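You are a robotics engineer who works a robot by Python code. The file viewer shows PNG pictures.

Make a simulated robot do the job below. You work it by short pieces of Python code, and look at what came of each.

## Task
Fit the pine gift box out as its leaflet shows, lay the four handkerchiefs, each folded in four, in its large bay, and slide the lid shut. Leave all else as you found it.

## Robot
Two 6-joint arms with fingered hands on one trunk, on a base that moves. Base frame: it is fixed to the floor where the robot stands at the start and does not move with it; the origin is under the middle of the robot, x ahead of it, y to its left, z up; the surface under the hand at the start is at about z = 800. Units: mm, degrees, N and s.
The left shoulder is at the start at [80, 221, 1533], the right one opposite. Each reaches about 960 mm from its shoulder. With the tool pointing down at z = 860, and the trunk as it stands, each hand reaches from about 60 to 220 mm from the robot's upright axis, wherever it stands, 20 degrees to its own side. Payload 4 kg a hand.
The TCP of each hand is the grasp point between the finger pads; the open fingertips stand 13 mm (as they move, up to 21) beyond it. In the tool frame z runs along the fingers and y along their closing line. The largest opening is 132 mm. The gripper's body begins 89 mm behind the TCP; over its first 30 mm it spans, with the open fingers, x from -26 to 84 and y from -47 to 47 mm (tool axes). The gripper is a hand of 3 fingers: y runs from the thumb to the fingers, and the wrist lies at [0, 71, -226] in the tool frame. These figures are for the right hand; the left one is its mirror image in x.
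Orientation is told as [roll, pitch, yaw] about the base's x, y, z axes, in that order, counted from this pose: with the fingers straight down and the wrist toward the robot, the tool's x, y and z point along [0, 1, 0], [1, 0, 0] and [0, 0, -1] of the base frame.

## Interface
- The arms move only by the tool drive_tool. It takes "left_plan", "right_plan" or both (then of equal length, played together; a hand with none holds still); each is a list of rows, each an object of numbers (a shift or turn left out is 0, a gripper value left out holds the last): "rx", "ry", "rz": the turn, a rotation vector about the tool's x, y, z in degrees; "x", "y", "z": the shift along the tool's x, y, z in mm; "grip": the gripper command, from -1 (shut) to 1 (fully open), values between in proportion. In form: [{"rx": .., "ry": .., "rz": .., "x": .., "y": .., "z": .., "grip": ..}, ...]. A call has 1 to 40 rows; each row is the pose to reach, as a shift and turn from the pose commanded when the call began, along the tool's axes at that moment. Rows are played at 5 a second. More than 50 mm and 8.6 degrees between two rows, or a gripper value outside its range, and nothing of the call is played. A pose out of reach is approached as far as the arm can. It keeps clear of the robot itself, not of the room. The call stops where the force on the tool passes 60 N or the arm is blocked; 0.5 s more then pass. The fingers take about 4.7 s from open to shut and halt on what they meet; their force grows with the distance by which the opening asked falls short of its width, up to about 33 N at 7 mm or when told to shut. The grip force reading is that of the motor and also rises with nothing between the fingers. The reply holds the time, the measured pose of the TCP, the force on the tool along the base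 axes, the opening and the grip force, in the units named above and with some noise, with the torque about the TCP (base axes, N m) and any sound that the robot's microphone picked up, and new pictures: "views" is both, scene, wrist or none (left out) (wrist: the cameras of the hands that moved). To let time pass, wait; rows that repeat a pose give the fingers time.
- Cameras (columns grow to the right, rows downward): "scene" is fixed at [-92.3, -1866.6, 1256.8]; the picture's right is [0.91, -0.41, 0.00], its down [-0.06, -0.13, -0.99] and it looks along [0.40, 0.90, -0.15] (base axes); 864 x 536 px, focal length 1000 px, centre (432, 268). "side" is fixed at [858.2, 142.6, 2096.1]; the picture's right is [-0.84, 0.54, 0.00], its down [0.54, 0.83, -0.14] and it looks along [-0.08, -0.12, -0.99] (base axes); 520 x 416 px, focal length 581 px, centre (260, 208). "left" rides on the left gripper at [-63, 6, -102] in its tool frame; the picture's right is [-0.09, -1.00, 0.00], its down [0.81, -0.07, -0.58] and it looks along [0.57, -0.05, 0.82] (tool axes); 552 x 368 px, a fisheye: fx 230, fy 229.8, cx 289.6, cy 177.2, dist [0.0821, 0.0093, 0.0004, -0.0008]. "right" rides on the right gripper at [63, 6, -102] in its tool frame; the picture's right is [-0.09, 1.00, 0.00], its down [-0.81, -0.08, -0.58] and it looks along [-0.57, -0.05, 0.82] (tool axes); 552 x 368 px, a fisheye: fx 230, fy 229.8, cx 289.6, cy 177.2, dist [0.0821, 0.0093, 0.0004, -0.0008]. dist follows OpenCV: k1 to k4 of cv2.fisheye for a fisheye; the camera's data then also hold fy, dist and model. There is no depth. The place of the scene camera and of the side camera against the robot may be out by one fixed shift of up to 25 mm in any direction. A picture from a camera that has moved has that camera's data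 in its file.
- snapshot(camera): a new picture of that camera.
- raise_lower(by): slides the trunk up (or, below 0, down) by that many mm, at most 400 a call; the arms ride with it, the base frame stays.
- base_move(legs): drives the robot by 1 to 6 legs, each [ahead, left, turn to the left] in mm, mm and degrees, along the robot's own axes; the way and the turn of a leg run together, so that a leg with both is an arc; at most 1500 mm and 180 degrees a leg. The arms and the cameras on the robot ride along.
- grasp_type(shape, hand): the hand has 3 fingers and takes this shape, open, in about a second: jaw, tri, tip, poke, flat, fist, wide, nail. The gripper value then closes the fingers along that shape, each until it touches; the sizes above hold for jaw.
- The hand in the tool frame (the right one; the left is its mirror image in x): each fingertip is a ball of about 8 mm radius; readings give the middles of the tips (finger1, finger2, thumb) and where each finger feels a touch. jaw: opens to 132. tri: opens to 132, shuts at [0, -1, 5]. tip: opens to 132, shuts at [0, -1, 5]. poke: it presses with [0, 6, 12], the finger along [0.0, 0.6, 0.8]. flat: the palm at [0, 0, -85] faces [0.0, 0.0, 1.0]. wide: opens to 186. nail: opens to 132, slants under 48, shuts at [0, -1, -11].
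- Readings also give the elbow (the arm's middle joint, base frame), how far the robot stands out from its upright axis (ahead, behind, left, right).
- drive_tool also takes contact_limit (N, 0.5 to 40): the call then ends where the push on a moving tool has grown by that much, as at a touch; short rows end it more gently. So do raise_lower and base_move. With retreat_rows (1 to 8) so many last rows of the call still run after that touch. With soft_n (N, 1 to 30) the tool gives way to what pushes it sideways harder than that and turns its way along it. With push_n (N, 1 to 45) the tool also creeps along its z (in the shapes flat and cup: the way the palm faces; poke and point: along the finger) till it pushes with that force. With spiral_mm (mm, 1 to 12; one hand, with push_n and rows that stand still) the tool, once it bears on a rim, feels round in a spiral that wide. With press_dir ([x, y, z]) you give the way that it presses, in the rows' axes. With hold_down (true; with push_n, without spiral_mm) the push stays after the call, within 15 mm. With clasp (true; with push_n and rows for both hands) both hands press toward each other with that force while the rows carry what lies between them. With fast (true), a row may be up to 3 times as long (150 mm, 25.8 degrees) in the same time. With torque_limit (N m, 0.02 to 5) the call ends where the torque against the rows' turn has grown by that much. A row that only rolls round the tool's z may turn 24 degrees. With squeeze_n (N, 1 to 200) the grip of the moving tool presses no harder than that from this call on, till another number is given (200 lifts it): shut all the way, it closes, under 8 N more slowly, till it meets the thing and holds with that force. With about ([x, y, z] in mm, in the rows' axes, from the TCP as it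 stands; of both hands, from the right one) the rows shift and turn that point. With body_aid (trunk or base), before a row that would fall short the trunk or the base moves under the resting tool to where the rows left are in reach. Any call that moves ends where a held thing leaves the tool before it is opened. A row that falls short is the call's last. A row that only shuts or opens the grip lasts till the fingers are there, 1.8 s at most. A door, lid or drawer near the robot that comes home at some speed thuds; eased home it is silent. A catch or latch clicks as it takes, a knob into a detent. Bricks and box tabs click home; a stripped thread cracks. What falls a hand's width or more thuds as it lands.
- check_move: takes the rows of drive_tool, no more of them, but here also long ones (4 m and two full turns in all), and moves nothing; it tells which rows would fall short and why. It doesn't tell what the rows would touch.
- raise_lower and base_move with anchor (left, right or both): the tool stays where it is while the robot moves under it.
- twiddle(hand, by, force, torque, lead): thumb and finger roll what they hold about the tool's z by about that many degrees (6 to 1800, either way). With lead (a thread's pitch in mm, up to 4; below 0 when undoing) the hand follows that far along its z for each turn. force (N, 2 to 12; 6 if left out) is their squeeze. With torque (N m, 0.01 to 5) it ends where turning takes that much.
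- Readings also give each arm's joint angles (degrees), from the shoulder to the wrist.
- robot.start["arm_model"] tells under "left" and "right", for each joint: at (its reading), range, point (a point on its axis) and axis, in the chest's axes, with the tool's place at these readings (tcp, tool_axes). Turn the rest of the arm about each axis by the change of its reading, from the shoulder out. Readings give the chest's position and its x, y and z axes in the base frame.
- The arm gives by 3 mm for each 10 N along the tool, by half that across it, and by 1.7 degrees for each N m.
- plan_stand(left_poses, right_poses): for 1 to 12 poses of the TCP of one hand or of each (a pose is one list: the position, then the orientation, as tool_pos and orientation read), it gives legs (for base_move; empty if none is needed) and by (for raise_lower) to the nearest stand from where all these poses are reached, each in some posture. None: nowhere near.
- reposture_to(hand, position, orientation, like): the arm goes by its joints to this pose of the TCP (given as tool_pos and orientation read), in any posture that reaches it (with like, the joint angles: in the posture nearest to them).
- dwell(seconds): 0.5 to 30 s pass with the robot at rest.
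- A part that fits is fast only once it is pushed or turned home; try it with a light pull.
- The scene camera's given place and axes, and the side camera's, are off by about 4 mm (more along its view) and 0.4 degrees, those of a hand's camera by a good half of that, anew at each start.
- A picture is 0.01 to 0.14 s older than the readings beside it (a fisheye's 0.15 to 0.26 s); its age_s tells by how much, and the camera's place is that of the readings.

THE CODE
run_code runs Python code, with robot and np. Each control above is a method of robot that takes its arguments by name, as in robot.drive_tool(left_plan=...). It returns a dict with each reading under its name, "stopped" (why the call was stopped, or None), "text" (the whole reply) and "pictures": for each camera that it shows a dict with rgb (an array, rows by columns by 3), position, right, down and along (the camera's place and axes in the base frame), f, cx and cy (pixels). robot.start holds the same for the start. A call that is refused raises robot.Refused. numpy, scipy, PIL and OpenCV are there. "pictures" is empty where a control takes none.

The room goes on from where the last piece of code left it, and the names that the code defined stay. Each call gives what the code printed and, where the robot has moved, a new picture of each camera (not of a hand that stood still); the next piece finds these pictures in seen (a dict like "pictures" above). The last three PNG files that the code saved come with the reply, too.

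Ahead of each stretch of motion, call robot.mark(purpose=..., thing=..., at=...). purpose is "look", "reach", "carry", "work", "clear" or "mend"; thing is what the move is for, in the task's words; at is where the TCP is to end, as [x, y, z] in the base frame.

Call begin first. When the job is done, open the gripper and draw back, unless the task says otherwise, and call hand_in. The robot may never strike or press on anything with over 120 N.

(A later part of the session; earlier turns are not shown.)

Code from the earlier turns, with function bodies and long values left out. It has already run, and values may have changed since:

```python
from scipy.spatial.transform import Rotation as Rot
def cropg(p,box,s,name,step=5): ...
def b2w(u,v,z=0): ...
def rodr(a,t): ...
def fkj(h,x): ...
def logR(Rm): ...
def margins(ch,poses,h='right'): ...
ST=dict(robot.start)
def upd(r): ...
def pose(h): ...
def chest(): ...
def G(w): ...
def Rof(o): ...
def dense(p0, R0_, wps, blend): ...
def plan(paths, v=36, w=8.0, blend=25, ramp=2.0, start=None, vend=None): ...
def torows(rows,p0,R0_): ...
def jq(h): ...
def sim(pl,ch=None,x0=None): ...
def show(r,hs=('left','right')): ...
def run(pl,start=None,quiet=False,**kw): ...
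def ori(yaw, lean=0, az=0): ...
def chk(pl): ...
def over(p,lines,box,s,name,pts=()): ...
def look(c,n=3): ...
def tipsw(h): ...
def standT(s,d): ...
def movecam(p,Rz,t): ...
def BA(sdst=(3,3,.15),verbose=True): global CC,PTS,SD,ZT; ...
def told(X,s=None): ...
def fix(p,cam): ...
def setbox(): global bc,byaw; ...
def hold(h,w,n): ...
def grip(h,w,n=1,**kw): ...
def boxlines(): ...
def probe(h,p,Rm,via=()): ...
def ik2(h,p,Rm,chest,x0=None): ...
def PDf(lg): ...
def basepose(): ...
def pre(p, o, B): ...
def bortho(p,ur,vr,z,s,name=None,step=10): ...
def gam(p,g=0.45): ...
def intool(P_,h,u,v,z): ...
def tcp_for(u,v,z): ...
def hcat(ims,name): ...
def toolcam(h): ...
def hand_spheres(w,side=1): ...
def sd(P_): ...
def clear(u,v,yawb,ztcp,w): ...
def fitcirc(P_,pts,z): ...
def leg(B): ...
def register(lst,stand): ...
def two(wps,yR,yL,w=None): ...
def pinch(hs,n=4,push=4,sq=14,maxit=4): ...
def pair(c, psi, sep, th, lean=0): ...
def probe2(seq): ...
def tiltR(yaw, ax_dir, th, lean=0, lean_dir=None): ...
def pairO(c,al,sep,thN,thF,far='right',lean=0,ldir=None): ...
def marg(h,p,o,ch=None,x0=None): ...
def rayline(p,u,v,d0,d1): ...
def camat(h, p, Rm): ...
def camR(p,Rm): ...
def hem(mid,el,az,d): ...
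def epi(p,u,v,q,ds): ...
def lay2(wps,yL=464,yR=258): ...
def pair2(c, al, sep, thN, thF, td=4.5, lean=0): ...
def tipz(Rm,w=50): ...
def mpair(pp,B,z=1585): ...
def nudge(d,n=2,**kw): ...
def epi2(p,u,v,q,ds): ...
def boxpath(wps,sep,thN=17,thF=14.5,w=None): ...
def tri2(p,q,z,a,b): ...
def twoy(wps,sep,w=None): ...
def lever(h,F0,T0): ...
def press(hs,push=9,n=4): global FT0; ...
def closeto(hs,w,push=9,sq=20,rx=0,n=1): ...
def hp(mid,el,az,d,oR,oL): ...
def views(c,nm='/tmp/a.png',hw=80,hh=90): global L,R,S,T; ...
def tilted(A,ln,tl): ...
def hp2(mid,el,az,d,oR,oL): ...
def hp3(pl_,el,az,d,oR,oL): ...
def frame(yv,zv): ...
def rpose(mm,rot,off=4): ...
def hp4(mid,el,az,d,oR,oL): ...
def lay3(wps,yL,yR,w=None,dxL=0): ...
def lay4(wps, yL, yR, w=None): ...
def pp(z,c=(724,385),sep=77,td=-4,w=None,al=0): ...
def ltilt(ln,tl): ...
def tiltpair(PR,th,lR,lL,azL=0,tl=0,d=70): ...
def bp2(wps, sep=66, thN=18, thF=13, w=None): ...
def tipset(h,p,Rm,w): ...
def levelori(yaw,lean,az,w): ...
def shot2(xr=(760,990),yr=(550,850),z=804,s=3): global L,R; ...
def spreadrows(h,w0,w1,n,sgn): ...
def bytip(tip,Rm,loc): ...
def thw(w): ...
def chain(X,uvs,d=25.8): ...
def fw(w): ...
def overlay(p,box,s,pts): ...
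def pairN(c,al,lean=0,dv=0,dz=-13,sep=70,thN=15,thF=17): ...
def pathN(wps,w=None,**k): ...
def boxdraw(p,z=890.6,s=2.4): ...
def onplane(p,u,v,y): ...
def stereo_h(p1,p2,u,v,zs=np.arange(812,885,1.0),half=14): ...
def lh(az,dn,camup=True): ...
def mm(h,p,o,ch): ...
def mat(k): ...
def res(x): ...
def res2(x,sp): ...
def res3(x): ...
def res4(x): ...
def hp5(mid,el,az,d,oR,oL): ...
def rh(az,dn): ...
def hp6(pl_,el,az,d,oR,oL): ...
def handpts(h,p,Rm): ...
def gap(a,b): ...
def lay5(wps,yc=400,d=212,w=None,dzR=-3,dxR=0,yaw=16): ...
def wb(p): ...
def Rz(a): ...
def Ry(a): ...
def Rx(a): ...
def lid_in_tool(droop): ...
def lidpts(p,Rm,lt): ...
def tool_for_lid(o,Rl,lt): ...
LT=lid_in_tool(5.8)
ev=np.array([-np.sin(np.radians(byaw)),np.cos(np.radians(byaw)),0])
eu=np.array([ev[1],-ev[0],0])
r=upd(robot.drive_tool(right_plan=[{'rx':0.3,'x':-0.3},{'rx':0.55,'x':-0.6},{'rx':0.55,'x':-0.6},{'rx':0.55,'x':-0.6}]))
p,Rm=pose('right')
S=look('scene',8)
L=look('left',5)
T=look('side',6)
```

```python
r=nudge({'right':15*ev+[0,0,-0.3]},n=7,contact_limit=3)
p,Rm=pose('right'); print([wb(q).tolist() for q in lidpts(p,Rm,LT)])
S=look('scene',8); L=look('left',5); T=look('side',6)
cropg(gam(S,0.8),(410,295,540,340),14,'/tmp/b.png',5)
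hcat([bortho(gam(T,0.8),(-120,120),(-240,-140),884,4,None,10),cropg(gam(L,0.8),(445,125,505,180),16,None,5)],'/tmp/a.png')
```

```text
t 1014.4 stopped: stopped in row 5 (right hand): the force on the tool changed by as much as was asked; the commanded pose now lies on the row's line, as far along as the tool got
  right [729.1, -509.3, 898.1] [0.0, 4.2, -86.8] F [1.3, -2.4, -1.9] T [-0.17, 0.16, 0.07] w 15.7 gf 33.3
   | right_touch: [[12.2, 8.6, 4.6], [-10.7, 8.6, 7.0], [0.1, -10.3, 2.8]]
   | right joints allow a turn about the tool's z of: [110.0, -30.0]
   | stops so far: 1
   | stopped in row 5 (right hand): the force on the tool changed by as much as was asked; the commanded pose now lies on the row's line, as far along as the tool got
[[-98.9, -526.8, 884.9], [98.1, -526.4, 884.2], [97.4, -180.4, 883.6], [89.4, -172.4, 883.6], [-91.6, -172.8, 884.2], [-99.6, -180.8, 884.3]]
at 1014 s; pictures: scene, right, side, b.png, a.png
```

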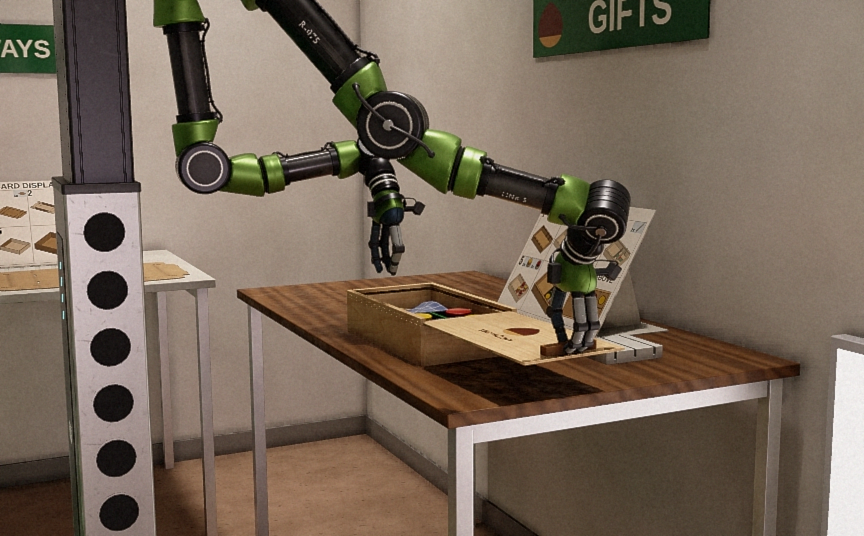

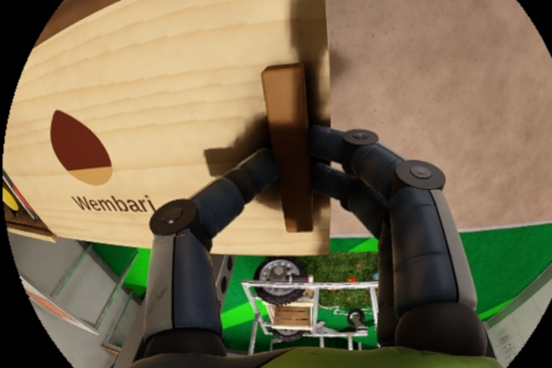

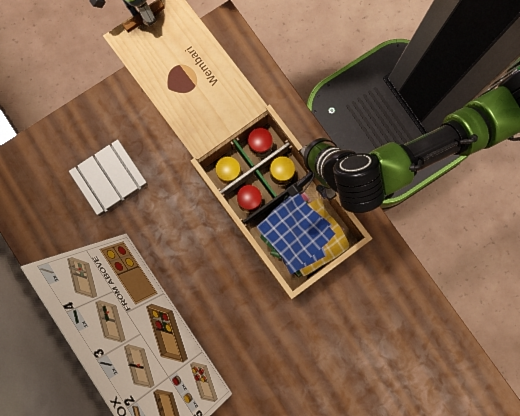

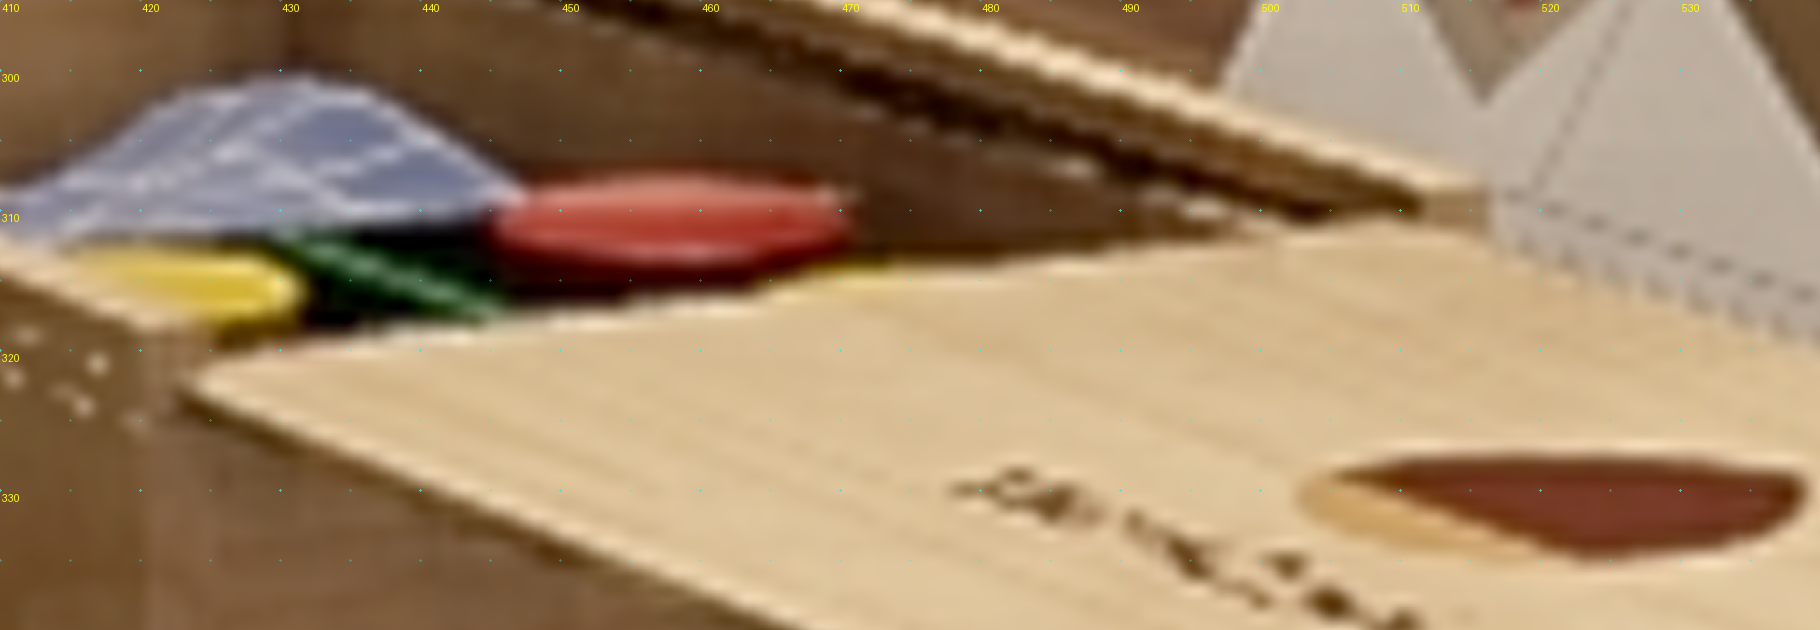

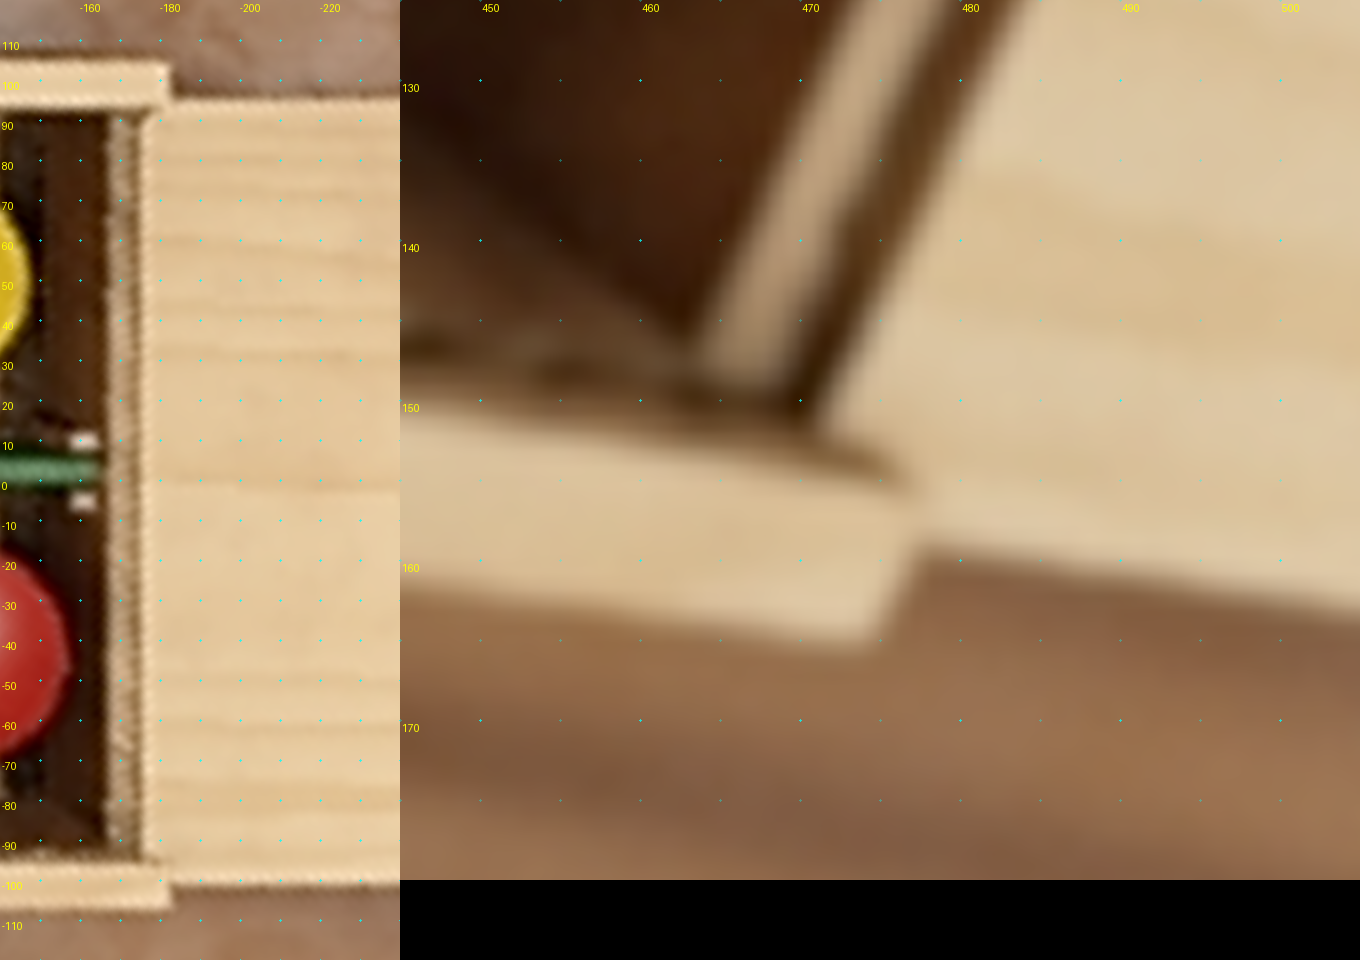

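```python
rows=[{'y':1.5,'x':0.4,'rx':-0.25,'ry':-0.25},{'y':3.2,'x':0.9,'rx':-0.6,'ry':-0.5},{'y':3.4,'x':1.0,'rx':-0.65,'ry':-0.55},{'y':3.4,'x':1.0,'rx':-0.65,'ry':-0.55}]
r=upd(robot.drive_tool(right_plan=rows)); show(r,['right'])
r=nudge({'right':22*ev},n=8,contact_limit=3)
p,Rm=pose('right'); print([wb(q).tolist() for q in lidpts(p,Rm,LT)])
S=look('scene',8); L=look('left',5); T=look('side',6)
cropg(gam(S,0.8),(410,295,540,340),14,'/tmp/b.png',5)
hcat([bortho(gam(T,0.8),(-120,120),(-240,-140),884,4,None,10),cropg(gam(L,0.8),(445,125,505,180),16,None,5)],'/tmp/a.png')
```

```text
t 1015.5 stopped: None
  right [730.7, -512.7, 897.9] [-0.6, 3.8, -86.8] F [0.7, 0.3, -1.1] T [-0.36, 0.09, 0.03] w 16.0 gf 33.1
   | right_touch: [[11.9, 7.6, 3.5], [-9.8, 9.4, 6.7], [-0.6, -9.5, 3.4]]
   | right joints allow a turn about the tool's z of: [110.0, -30.0]
   | stops so far: 1
t 1017.6 stopped: None
  right [729.4, -490.6, 898.0] [-0.6, 3.8, -86.8] F [0.4, -0.5, -1.4] T [-0.2, 0.05, 0.01] w 16.0 gf 33.4
   | right_touch: [[11.8, 7.6, 3.6], [-9.9, 8.9, 6.9], [-0.3, -9.7, 3.6]]
   | right joints allow a turn about the tool's z of: [100.0, -240.0]
   | stops so far: 1
[[-97.7, -508.3, 885.9], [99.3, -507.8, 883.2], [98.4, -161.8, 880.2], [90.4, -153.8, 880.3], [-90.6, -154.3, 882.8], [-98.6, -162.3, 882.9]]
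at 1018 s; pictures: scene, right, side, b.png, a.png
```

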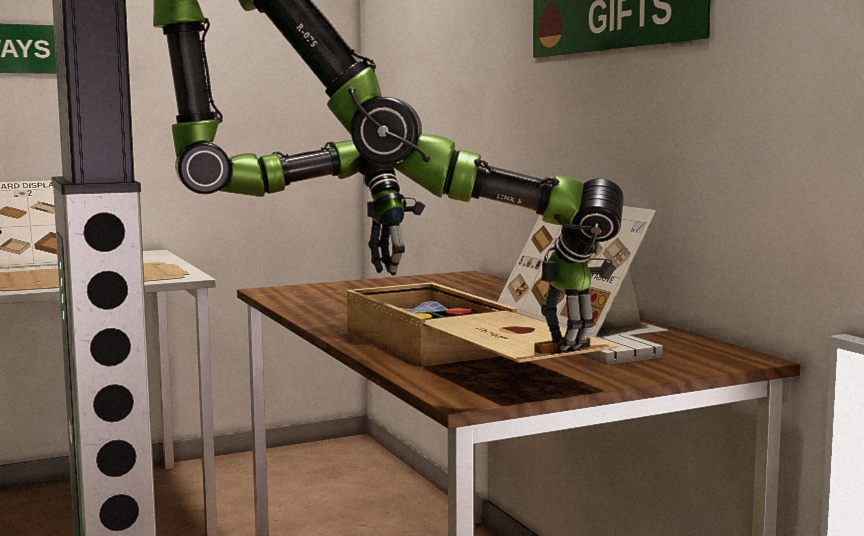

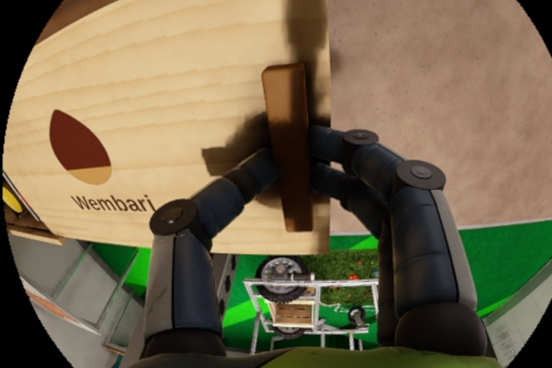

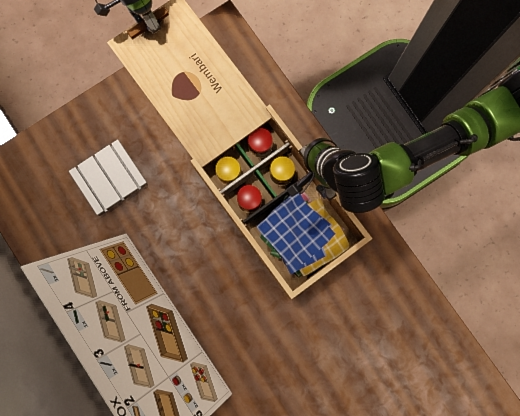

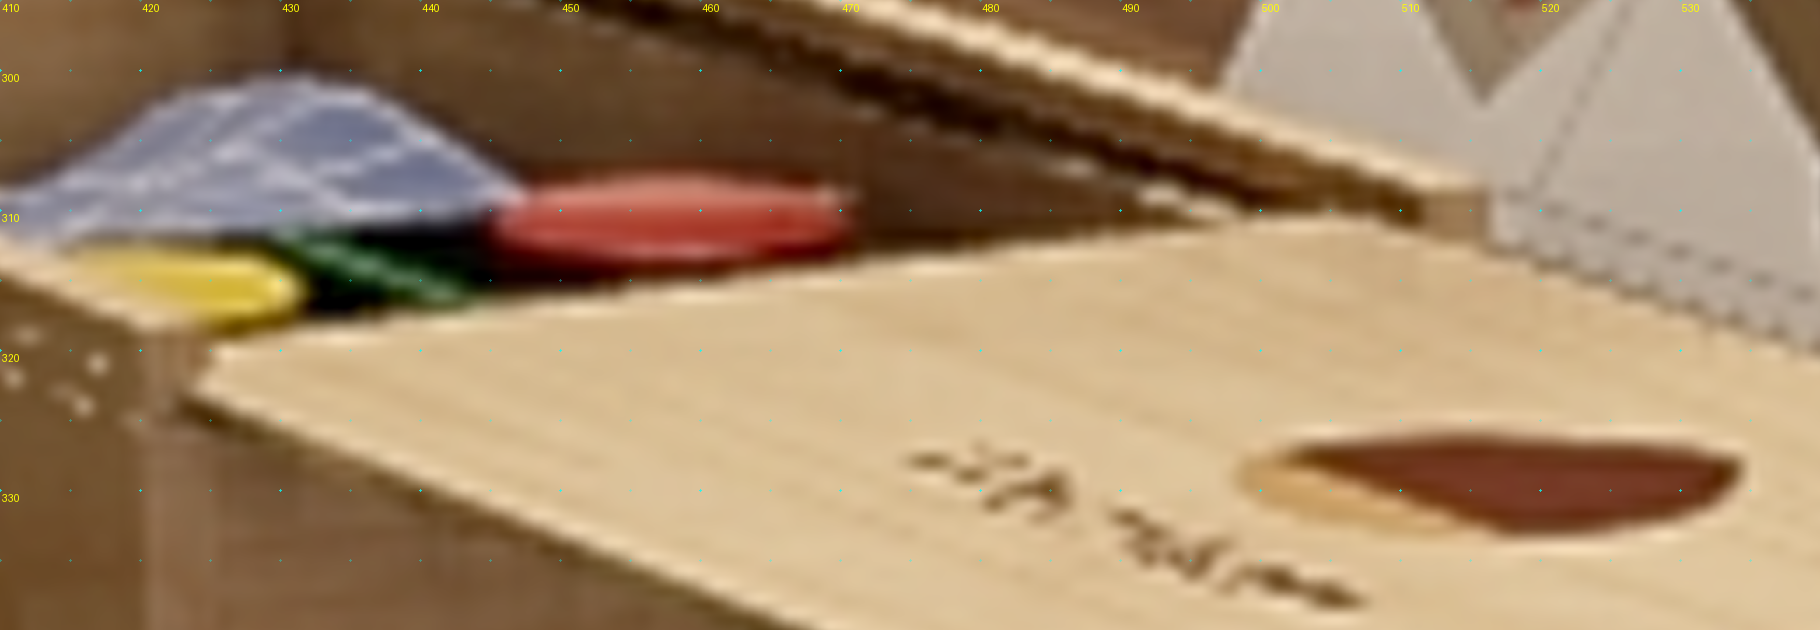

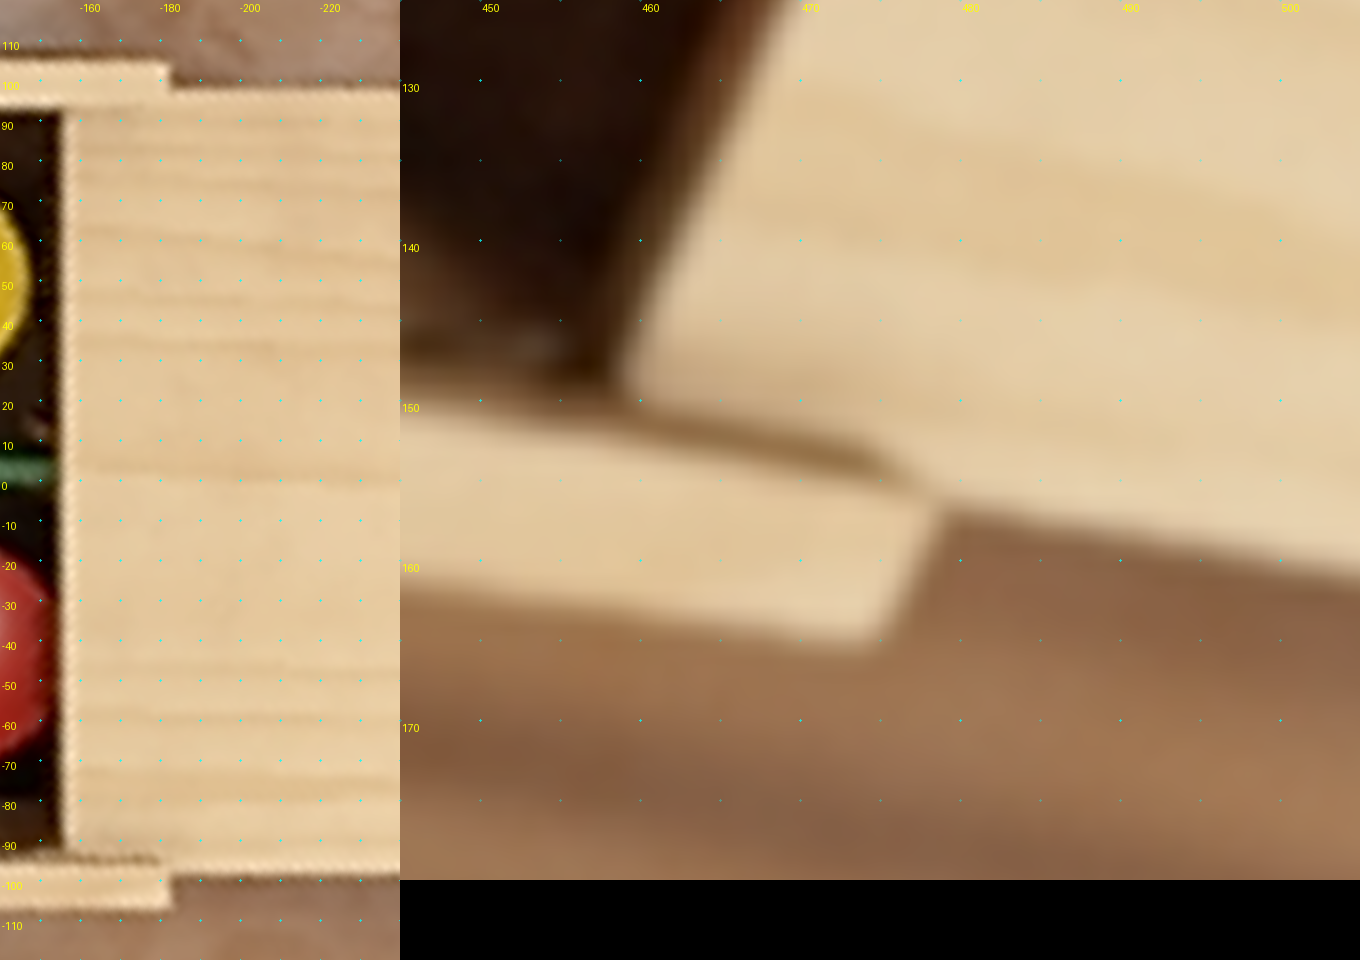

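```python
robot.mark(purpose='work',thing='lid, slide shut',at=[float(v) for v in b2w(0,-163,898)])
p,Rm=pose('right')
R2_=Rm@Rot.from_rotvec(np.radians([0.2,0.25,0])).as_matrix()
pl=plan({'right':[(p+ev*305+[0,0,-0.5]-eu*0.3,R2_,None)]},v=12,ramp=1)
if chk(pl):
    r=run(pl,contact_limit=6)
    p,Rm=pose('right'); print([wb(q).tolist() for q in lidpts(p,Rm,LT)])
    S=look('scene',8); L=look('left',5); T=look('side',6)
    cropg(gam(S,0.8),(335,270,545,375),8.5,'/tmp/b.png',10)
    hcat([bortho(gam(T,0.8),(-130,130),(-240,220),886,2.2,None,20),bortho(gam(L,0.8),(-130,130),(-120,220),886,2.2,None,20)],'/tmp/a.png')
```

```text
right 27 rows; margins [14, 14, 14, 14, 14, 14, 14, 15, 15, 16, 16, 17, 18, 18, 19, 20, 20, 21, 22, 23, 24, 25, 26, 27, 28, 29, 29] end [ -6.  16.  68.  44. -84.  88.] max dj 3
every row is in reach
t 1031.0 stopped: None
  right [712.4, -185.3, 896.5] [-0.4, 3.9, -86.8] F [-0.8, -0.4, 1.2] T [-0.05, 0.06, -0.03] w 16.0 gf 33.3
   | right_touch: [[10.4, 7.9, 3.9], [-11.4, 9.2, 7.0], [-0.1, -9.9, 3.4]]
   | right joints allow a turn about the tool's z of: [70.0, -270.0]
   | stops so far: 1
[[-97.5, -202.5, 884.1], [99.5, -202.0, 882.0], [98.6, 144.0, 879.6], [90.6, 152.0, 879.7], [-90.4, 151.5, 881.5], [-98.4, 143.5, 881.7]]
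at 1031 s; pictures: scene, right, side, b.png, a.png
```

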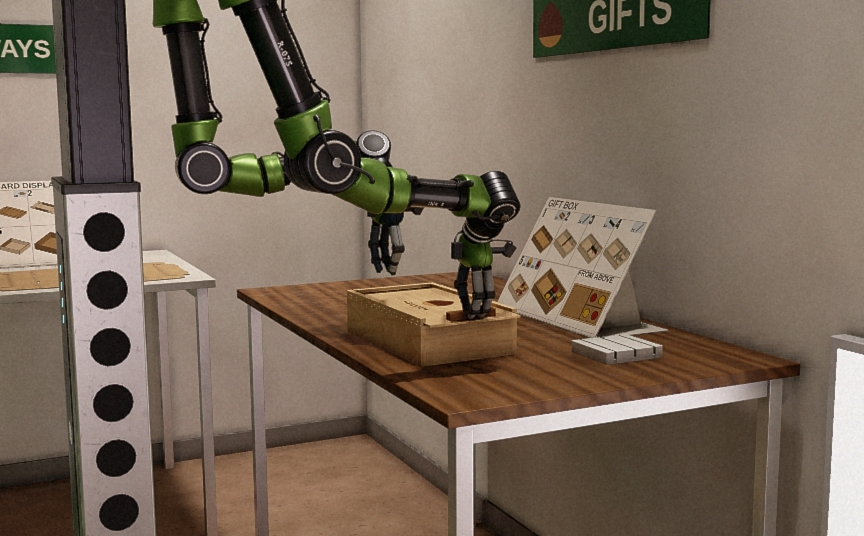

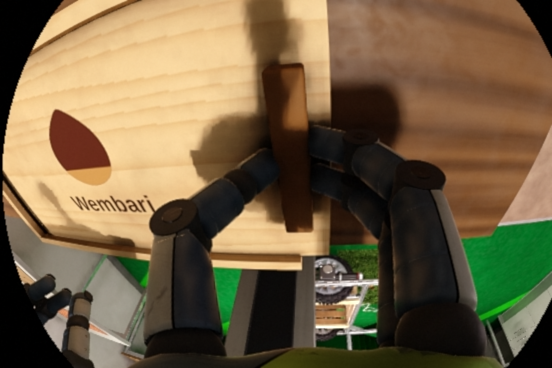

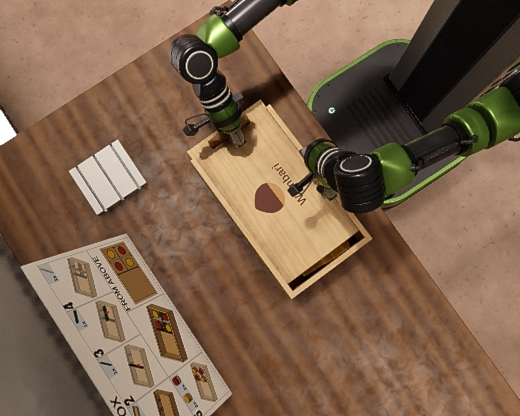

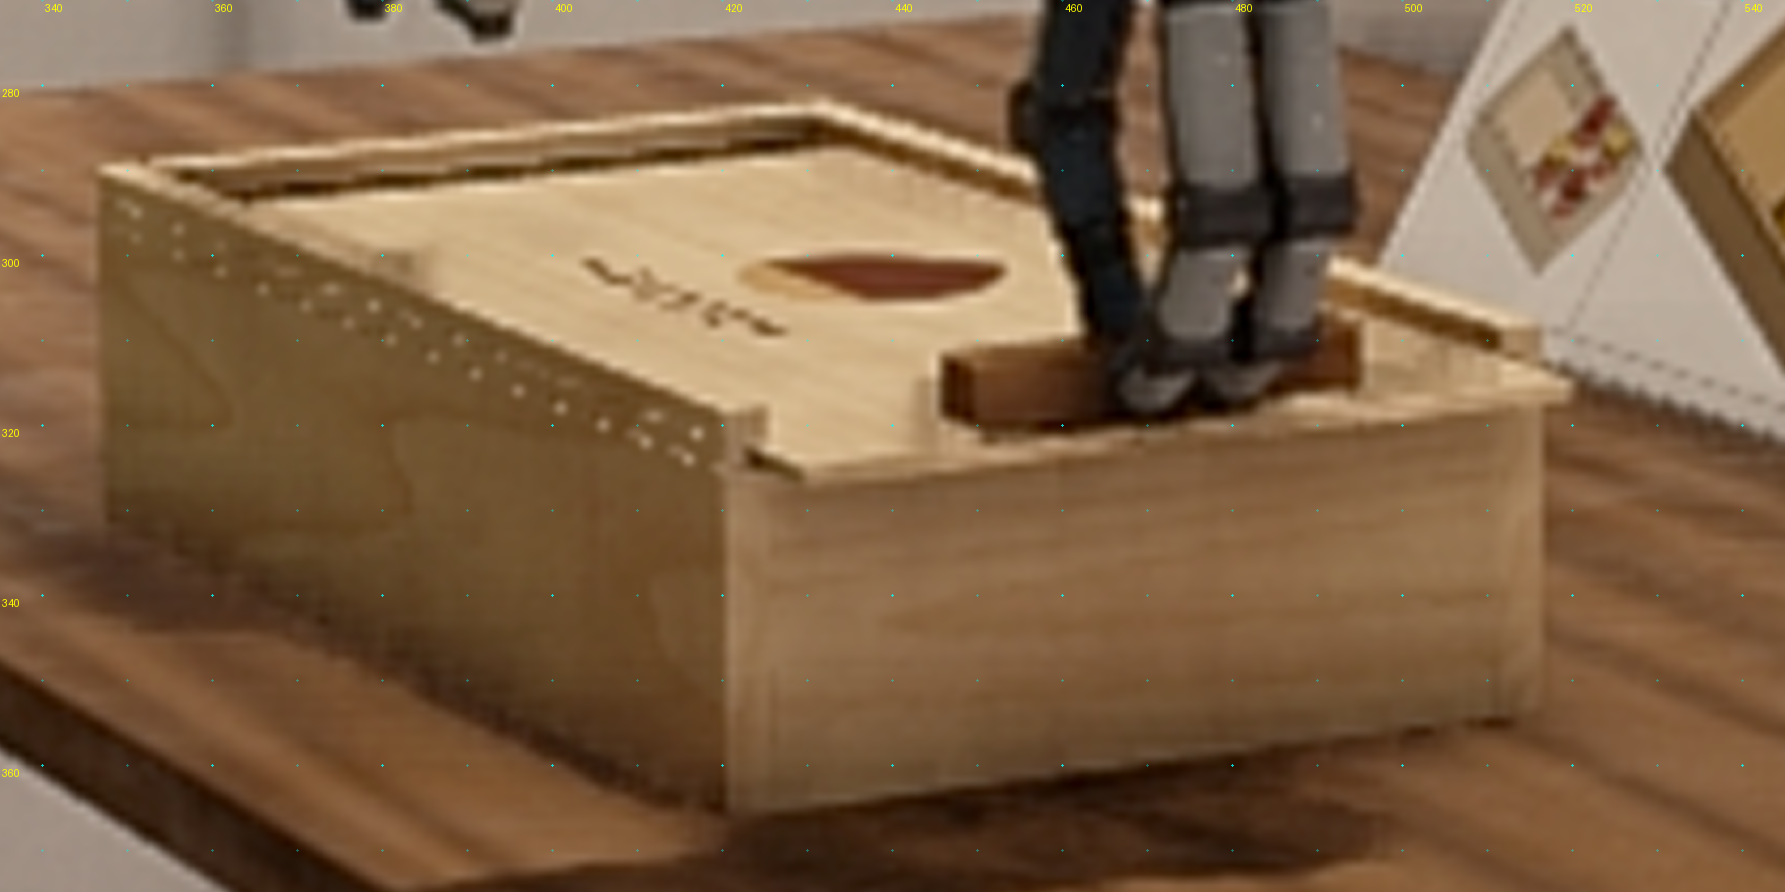

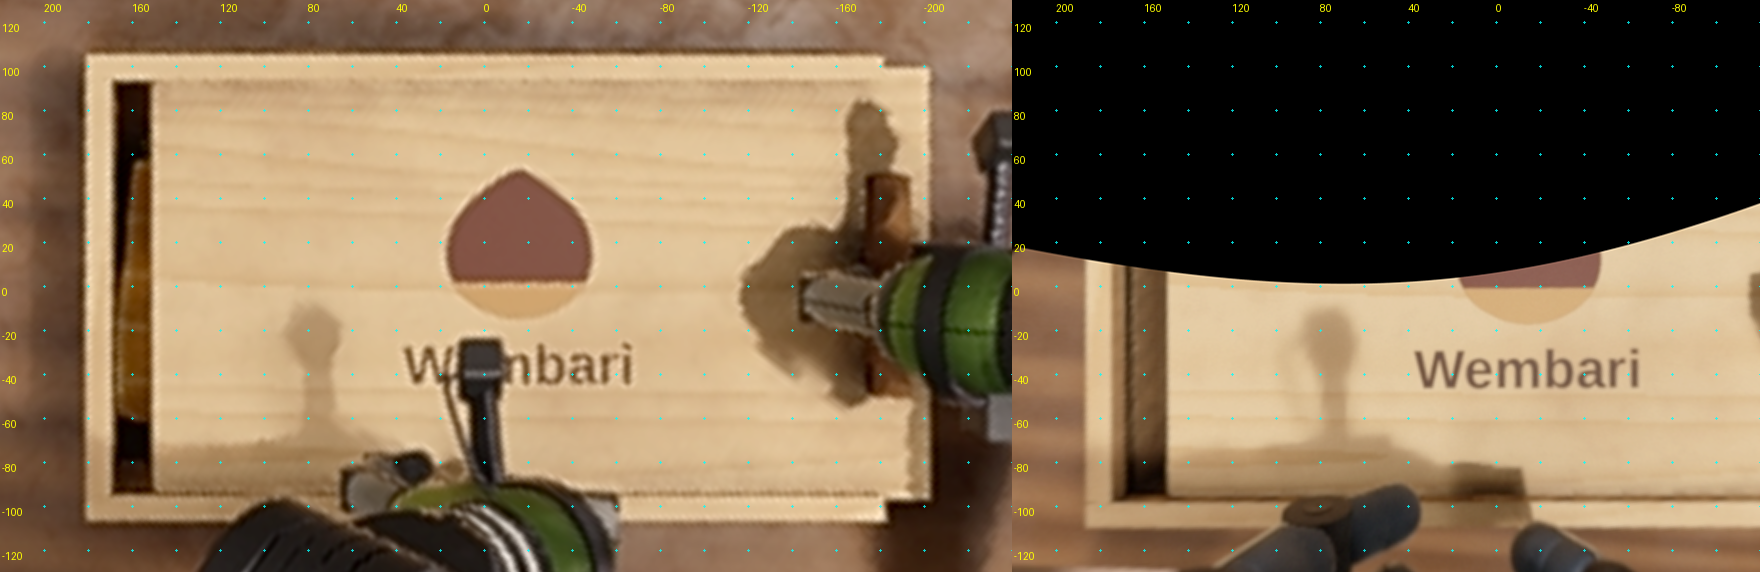

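```python
r=nudge({'right':28*ev+[0,0,0.6]},n=14,contact_limit=5)
p,Rm=pose('right'); print([wb(q).tolist() for q in lidpts(p,Rm,LT)])
S=look('scene',8); L=look('left',5); T=look('side',6); R=look('right',4)
cropg(gam(S,0.8),(335,270,545,375),8.5,'/tmp/b.png',10)
hcat([bortho(gam(T,0.8),(-130,130),(-240,220),886,2.2,None,20),cropg(gam(R,0.7),(230,200,380,300),5.7,None,10)],'/tmp/a.png')
```

```text
t 1034.6 stopped: stopped in row 14 (right hand): the force on the tool changed by as much as was asked; the commanded pose now lies on the row's line, as far along as the tool got
  right [711.1, -161.3, 896.6] [-0.4, 3.8, -86.8] F [-1.3, -3.7, -0.5] T [-0.12, 0.04, -0.01] w 16.0 gf 33.0
   | right_touch: [[11.8, 8.7, 4.2], [-10.6, 8.7, 6.8], [-0.2, -9.8, 3.3]]
   | right joints allow a turn about the tool's z of: [70.0, -280.0]
   | stops so far: 1
   | stopped in row 14 (right hand): the force on the tool changed by as much as was asked; the commanded pose now lies on the row's line, as far along as the tool got
[[-97.5, -178.5, 884.2], [99.5, -178.0, 882.2], [98.7, 168.0, 879.2], [90.6, 176.0, 879.2], [-90.3, 175.5, 881.0], [-98.3, 167.5, 881.2]]
at 1035 s; pictures: scene, right, side, b.png, a.png
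```

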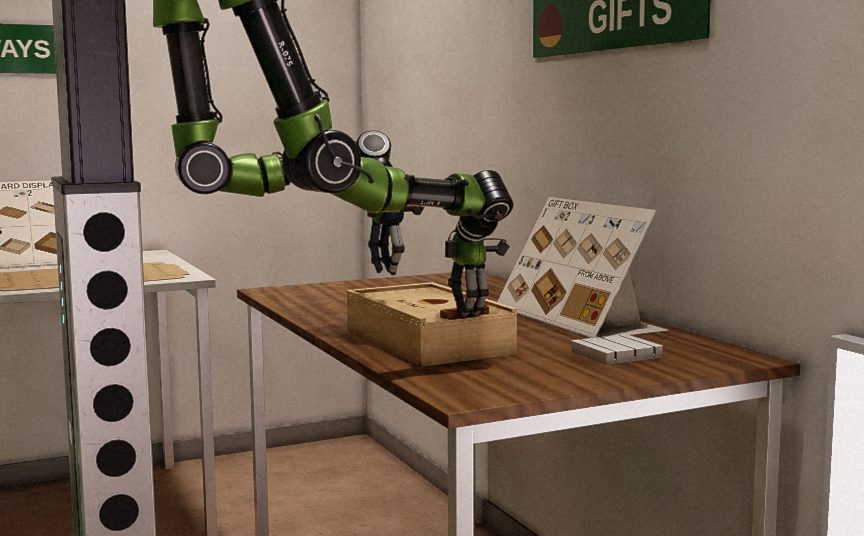

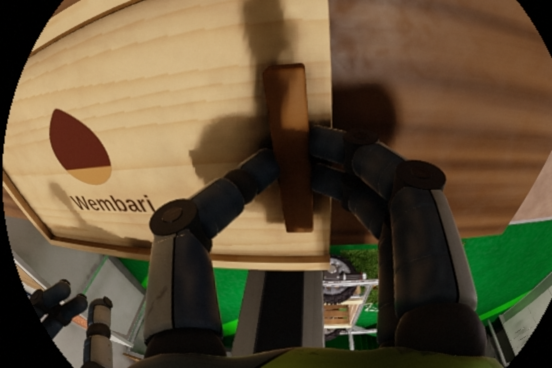

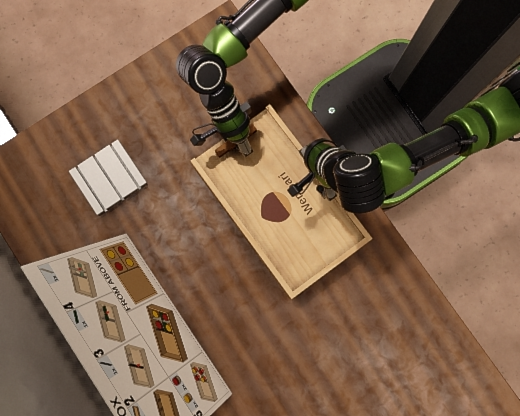

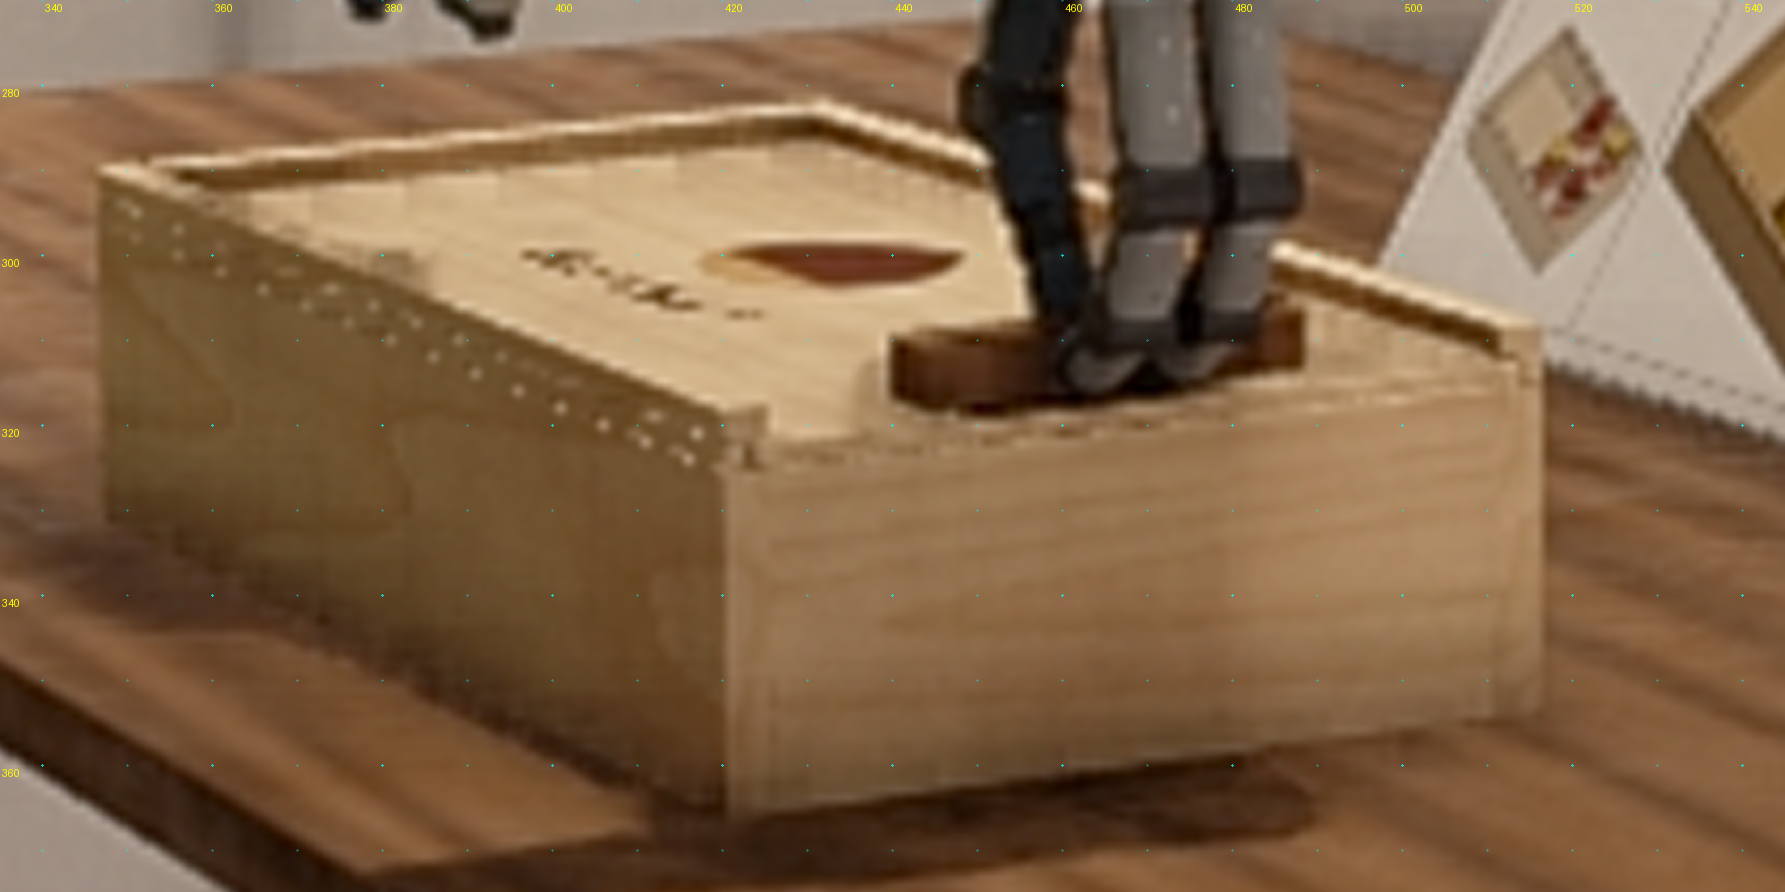

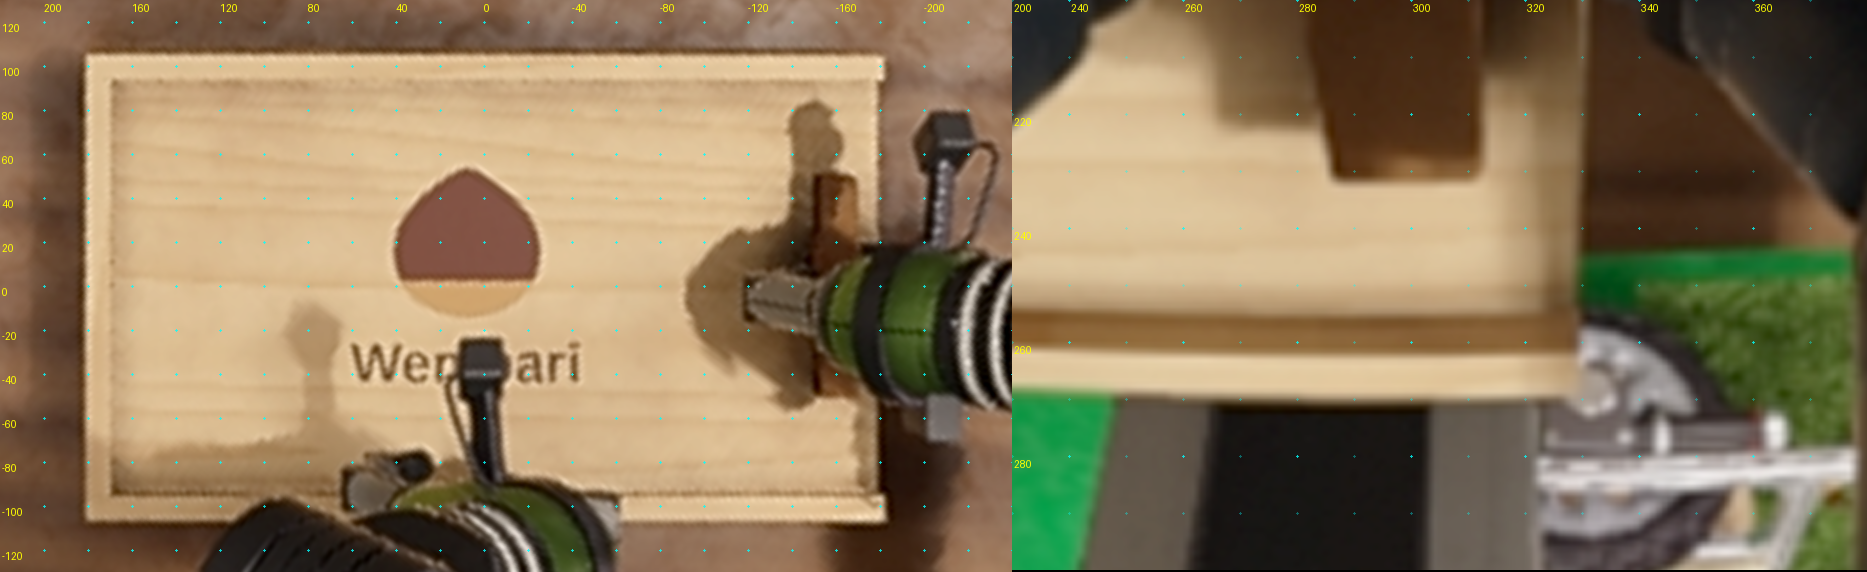

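```python
robot.mark(purpose='clear',thing='lid',at=[600,-250,1010])
r=upd(robot.drive_tool(right_plan=[{'grip':G(32)}])); show(r,['right'])
p,Rm=pose('right'); pL,oL=pose('left')
pl=plan({'right':[(p+[0,0,45],Rm,60),((615,-250,1005),ori(-95,10,0),132)],'left':[(pL+[-4,25,15],oL,60),((585,130,1010),ori(95,10,0),132)]},v=[14,18],ramp=2)
if chk(pl):
    r=run(pl)
    if min(ST['left_grip_width'],ST['right_grip_width'])<115:
        r=upd(robot.dwell(seconds=1.5)); show(r)
    S=look('scene',8); T=look('side',6)
    cropg(gam(S,0.8),(335,270,545,375),8.5,'/tmp/b.png',10)
    bortho(gam(T,0.8),(-130,130),(-240,220),886,3,'/tmp/a.png',20)
```

```text
t 1036.1 stopped: None
  right [711.4, -160.9, 896.4] [-0.3, 3.8, -86.8] F [0.7, -0.6, 0.1] T [0.06, 0.1, 0.01] w 33.9 gf 0.0
   | left_mean force: [0.45, 0.25, 0.38]
   | right_mean force: [-0.42, -1.35, 0.7]
   | right joints allow a turn about the tool's z of: [70.0, -280.0]
   | stops so far: 1
right 14 rows; margins [31, 30, 28, 27, 25, 24, 24, 23, 23, 22, 22, 22, 22, 22] end [  0.  -8. 114.  40. -91.  98.] max dj 5
left 14 rows; margins [21, 20, 19, 18, 17, 16, 16, 15, 14, 14, 13, 12, 12, 11] end [  15.  -11.  118.   43. -102.   87.] max dj 2
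every row is in reach
t 1040.1 stopped: None
  right [614.5, -249.7, 1005.4] [9.8, 0.7, -94.9] F [-1.1, -0.9, -0.2] T [0.12, -0.16, -0.04] w 131.2 gf 0.0
  left [585.1, 128.8, 1010.6] [-9.8, 0.8, 94.7] F [0.4, -0.4, -0.4] T [0.08, 0.06, -0.01] w 131.2 gf 0.0
   | left joints allow a turn about the tool's z of: [20.0, -80.0]
   | right joints allow a turn about the tool's z of: [60.0, -30.0]
   | stops so far: 1
at 1040 s; pictures: scene, right, left, side, b.png, a.png
```

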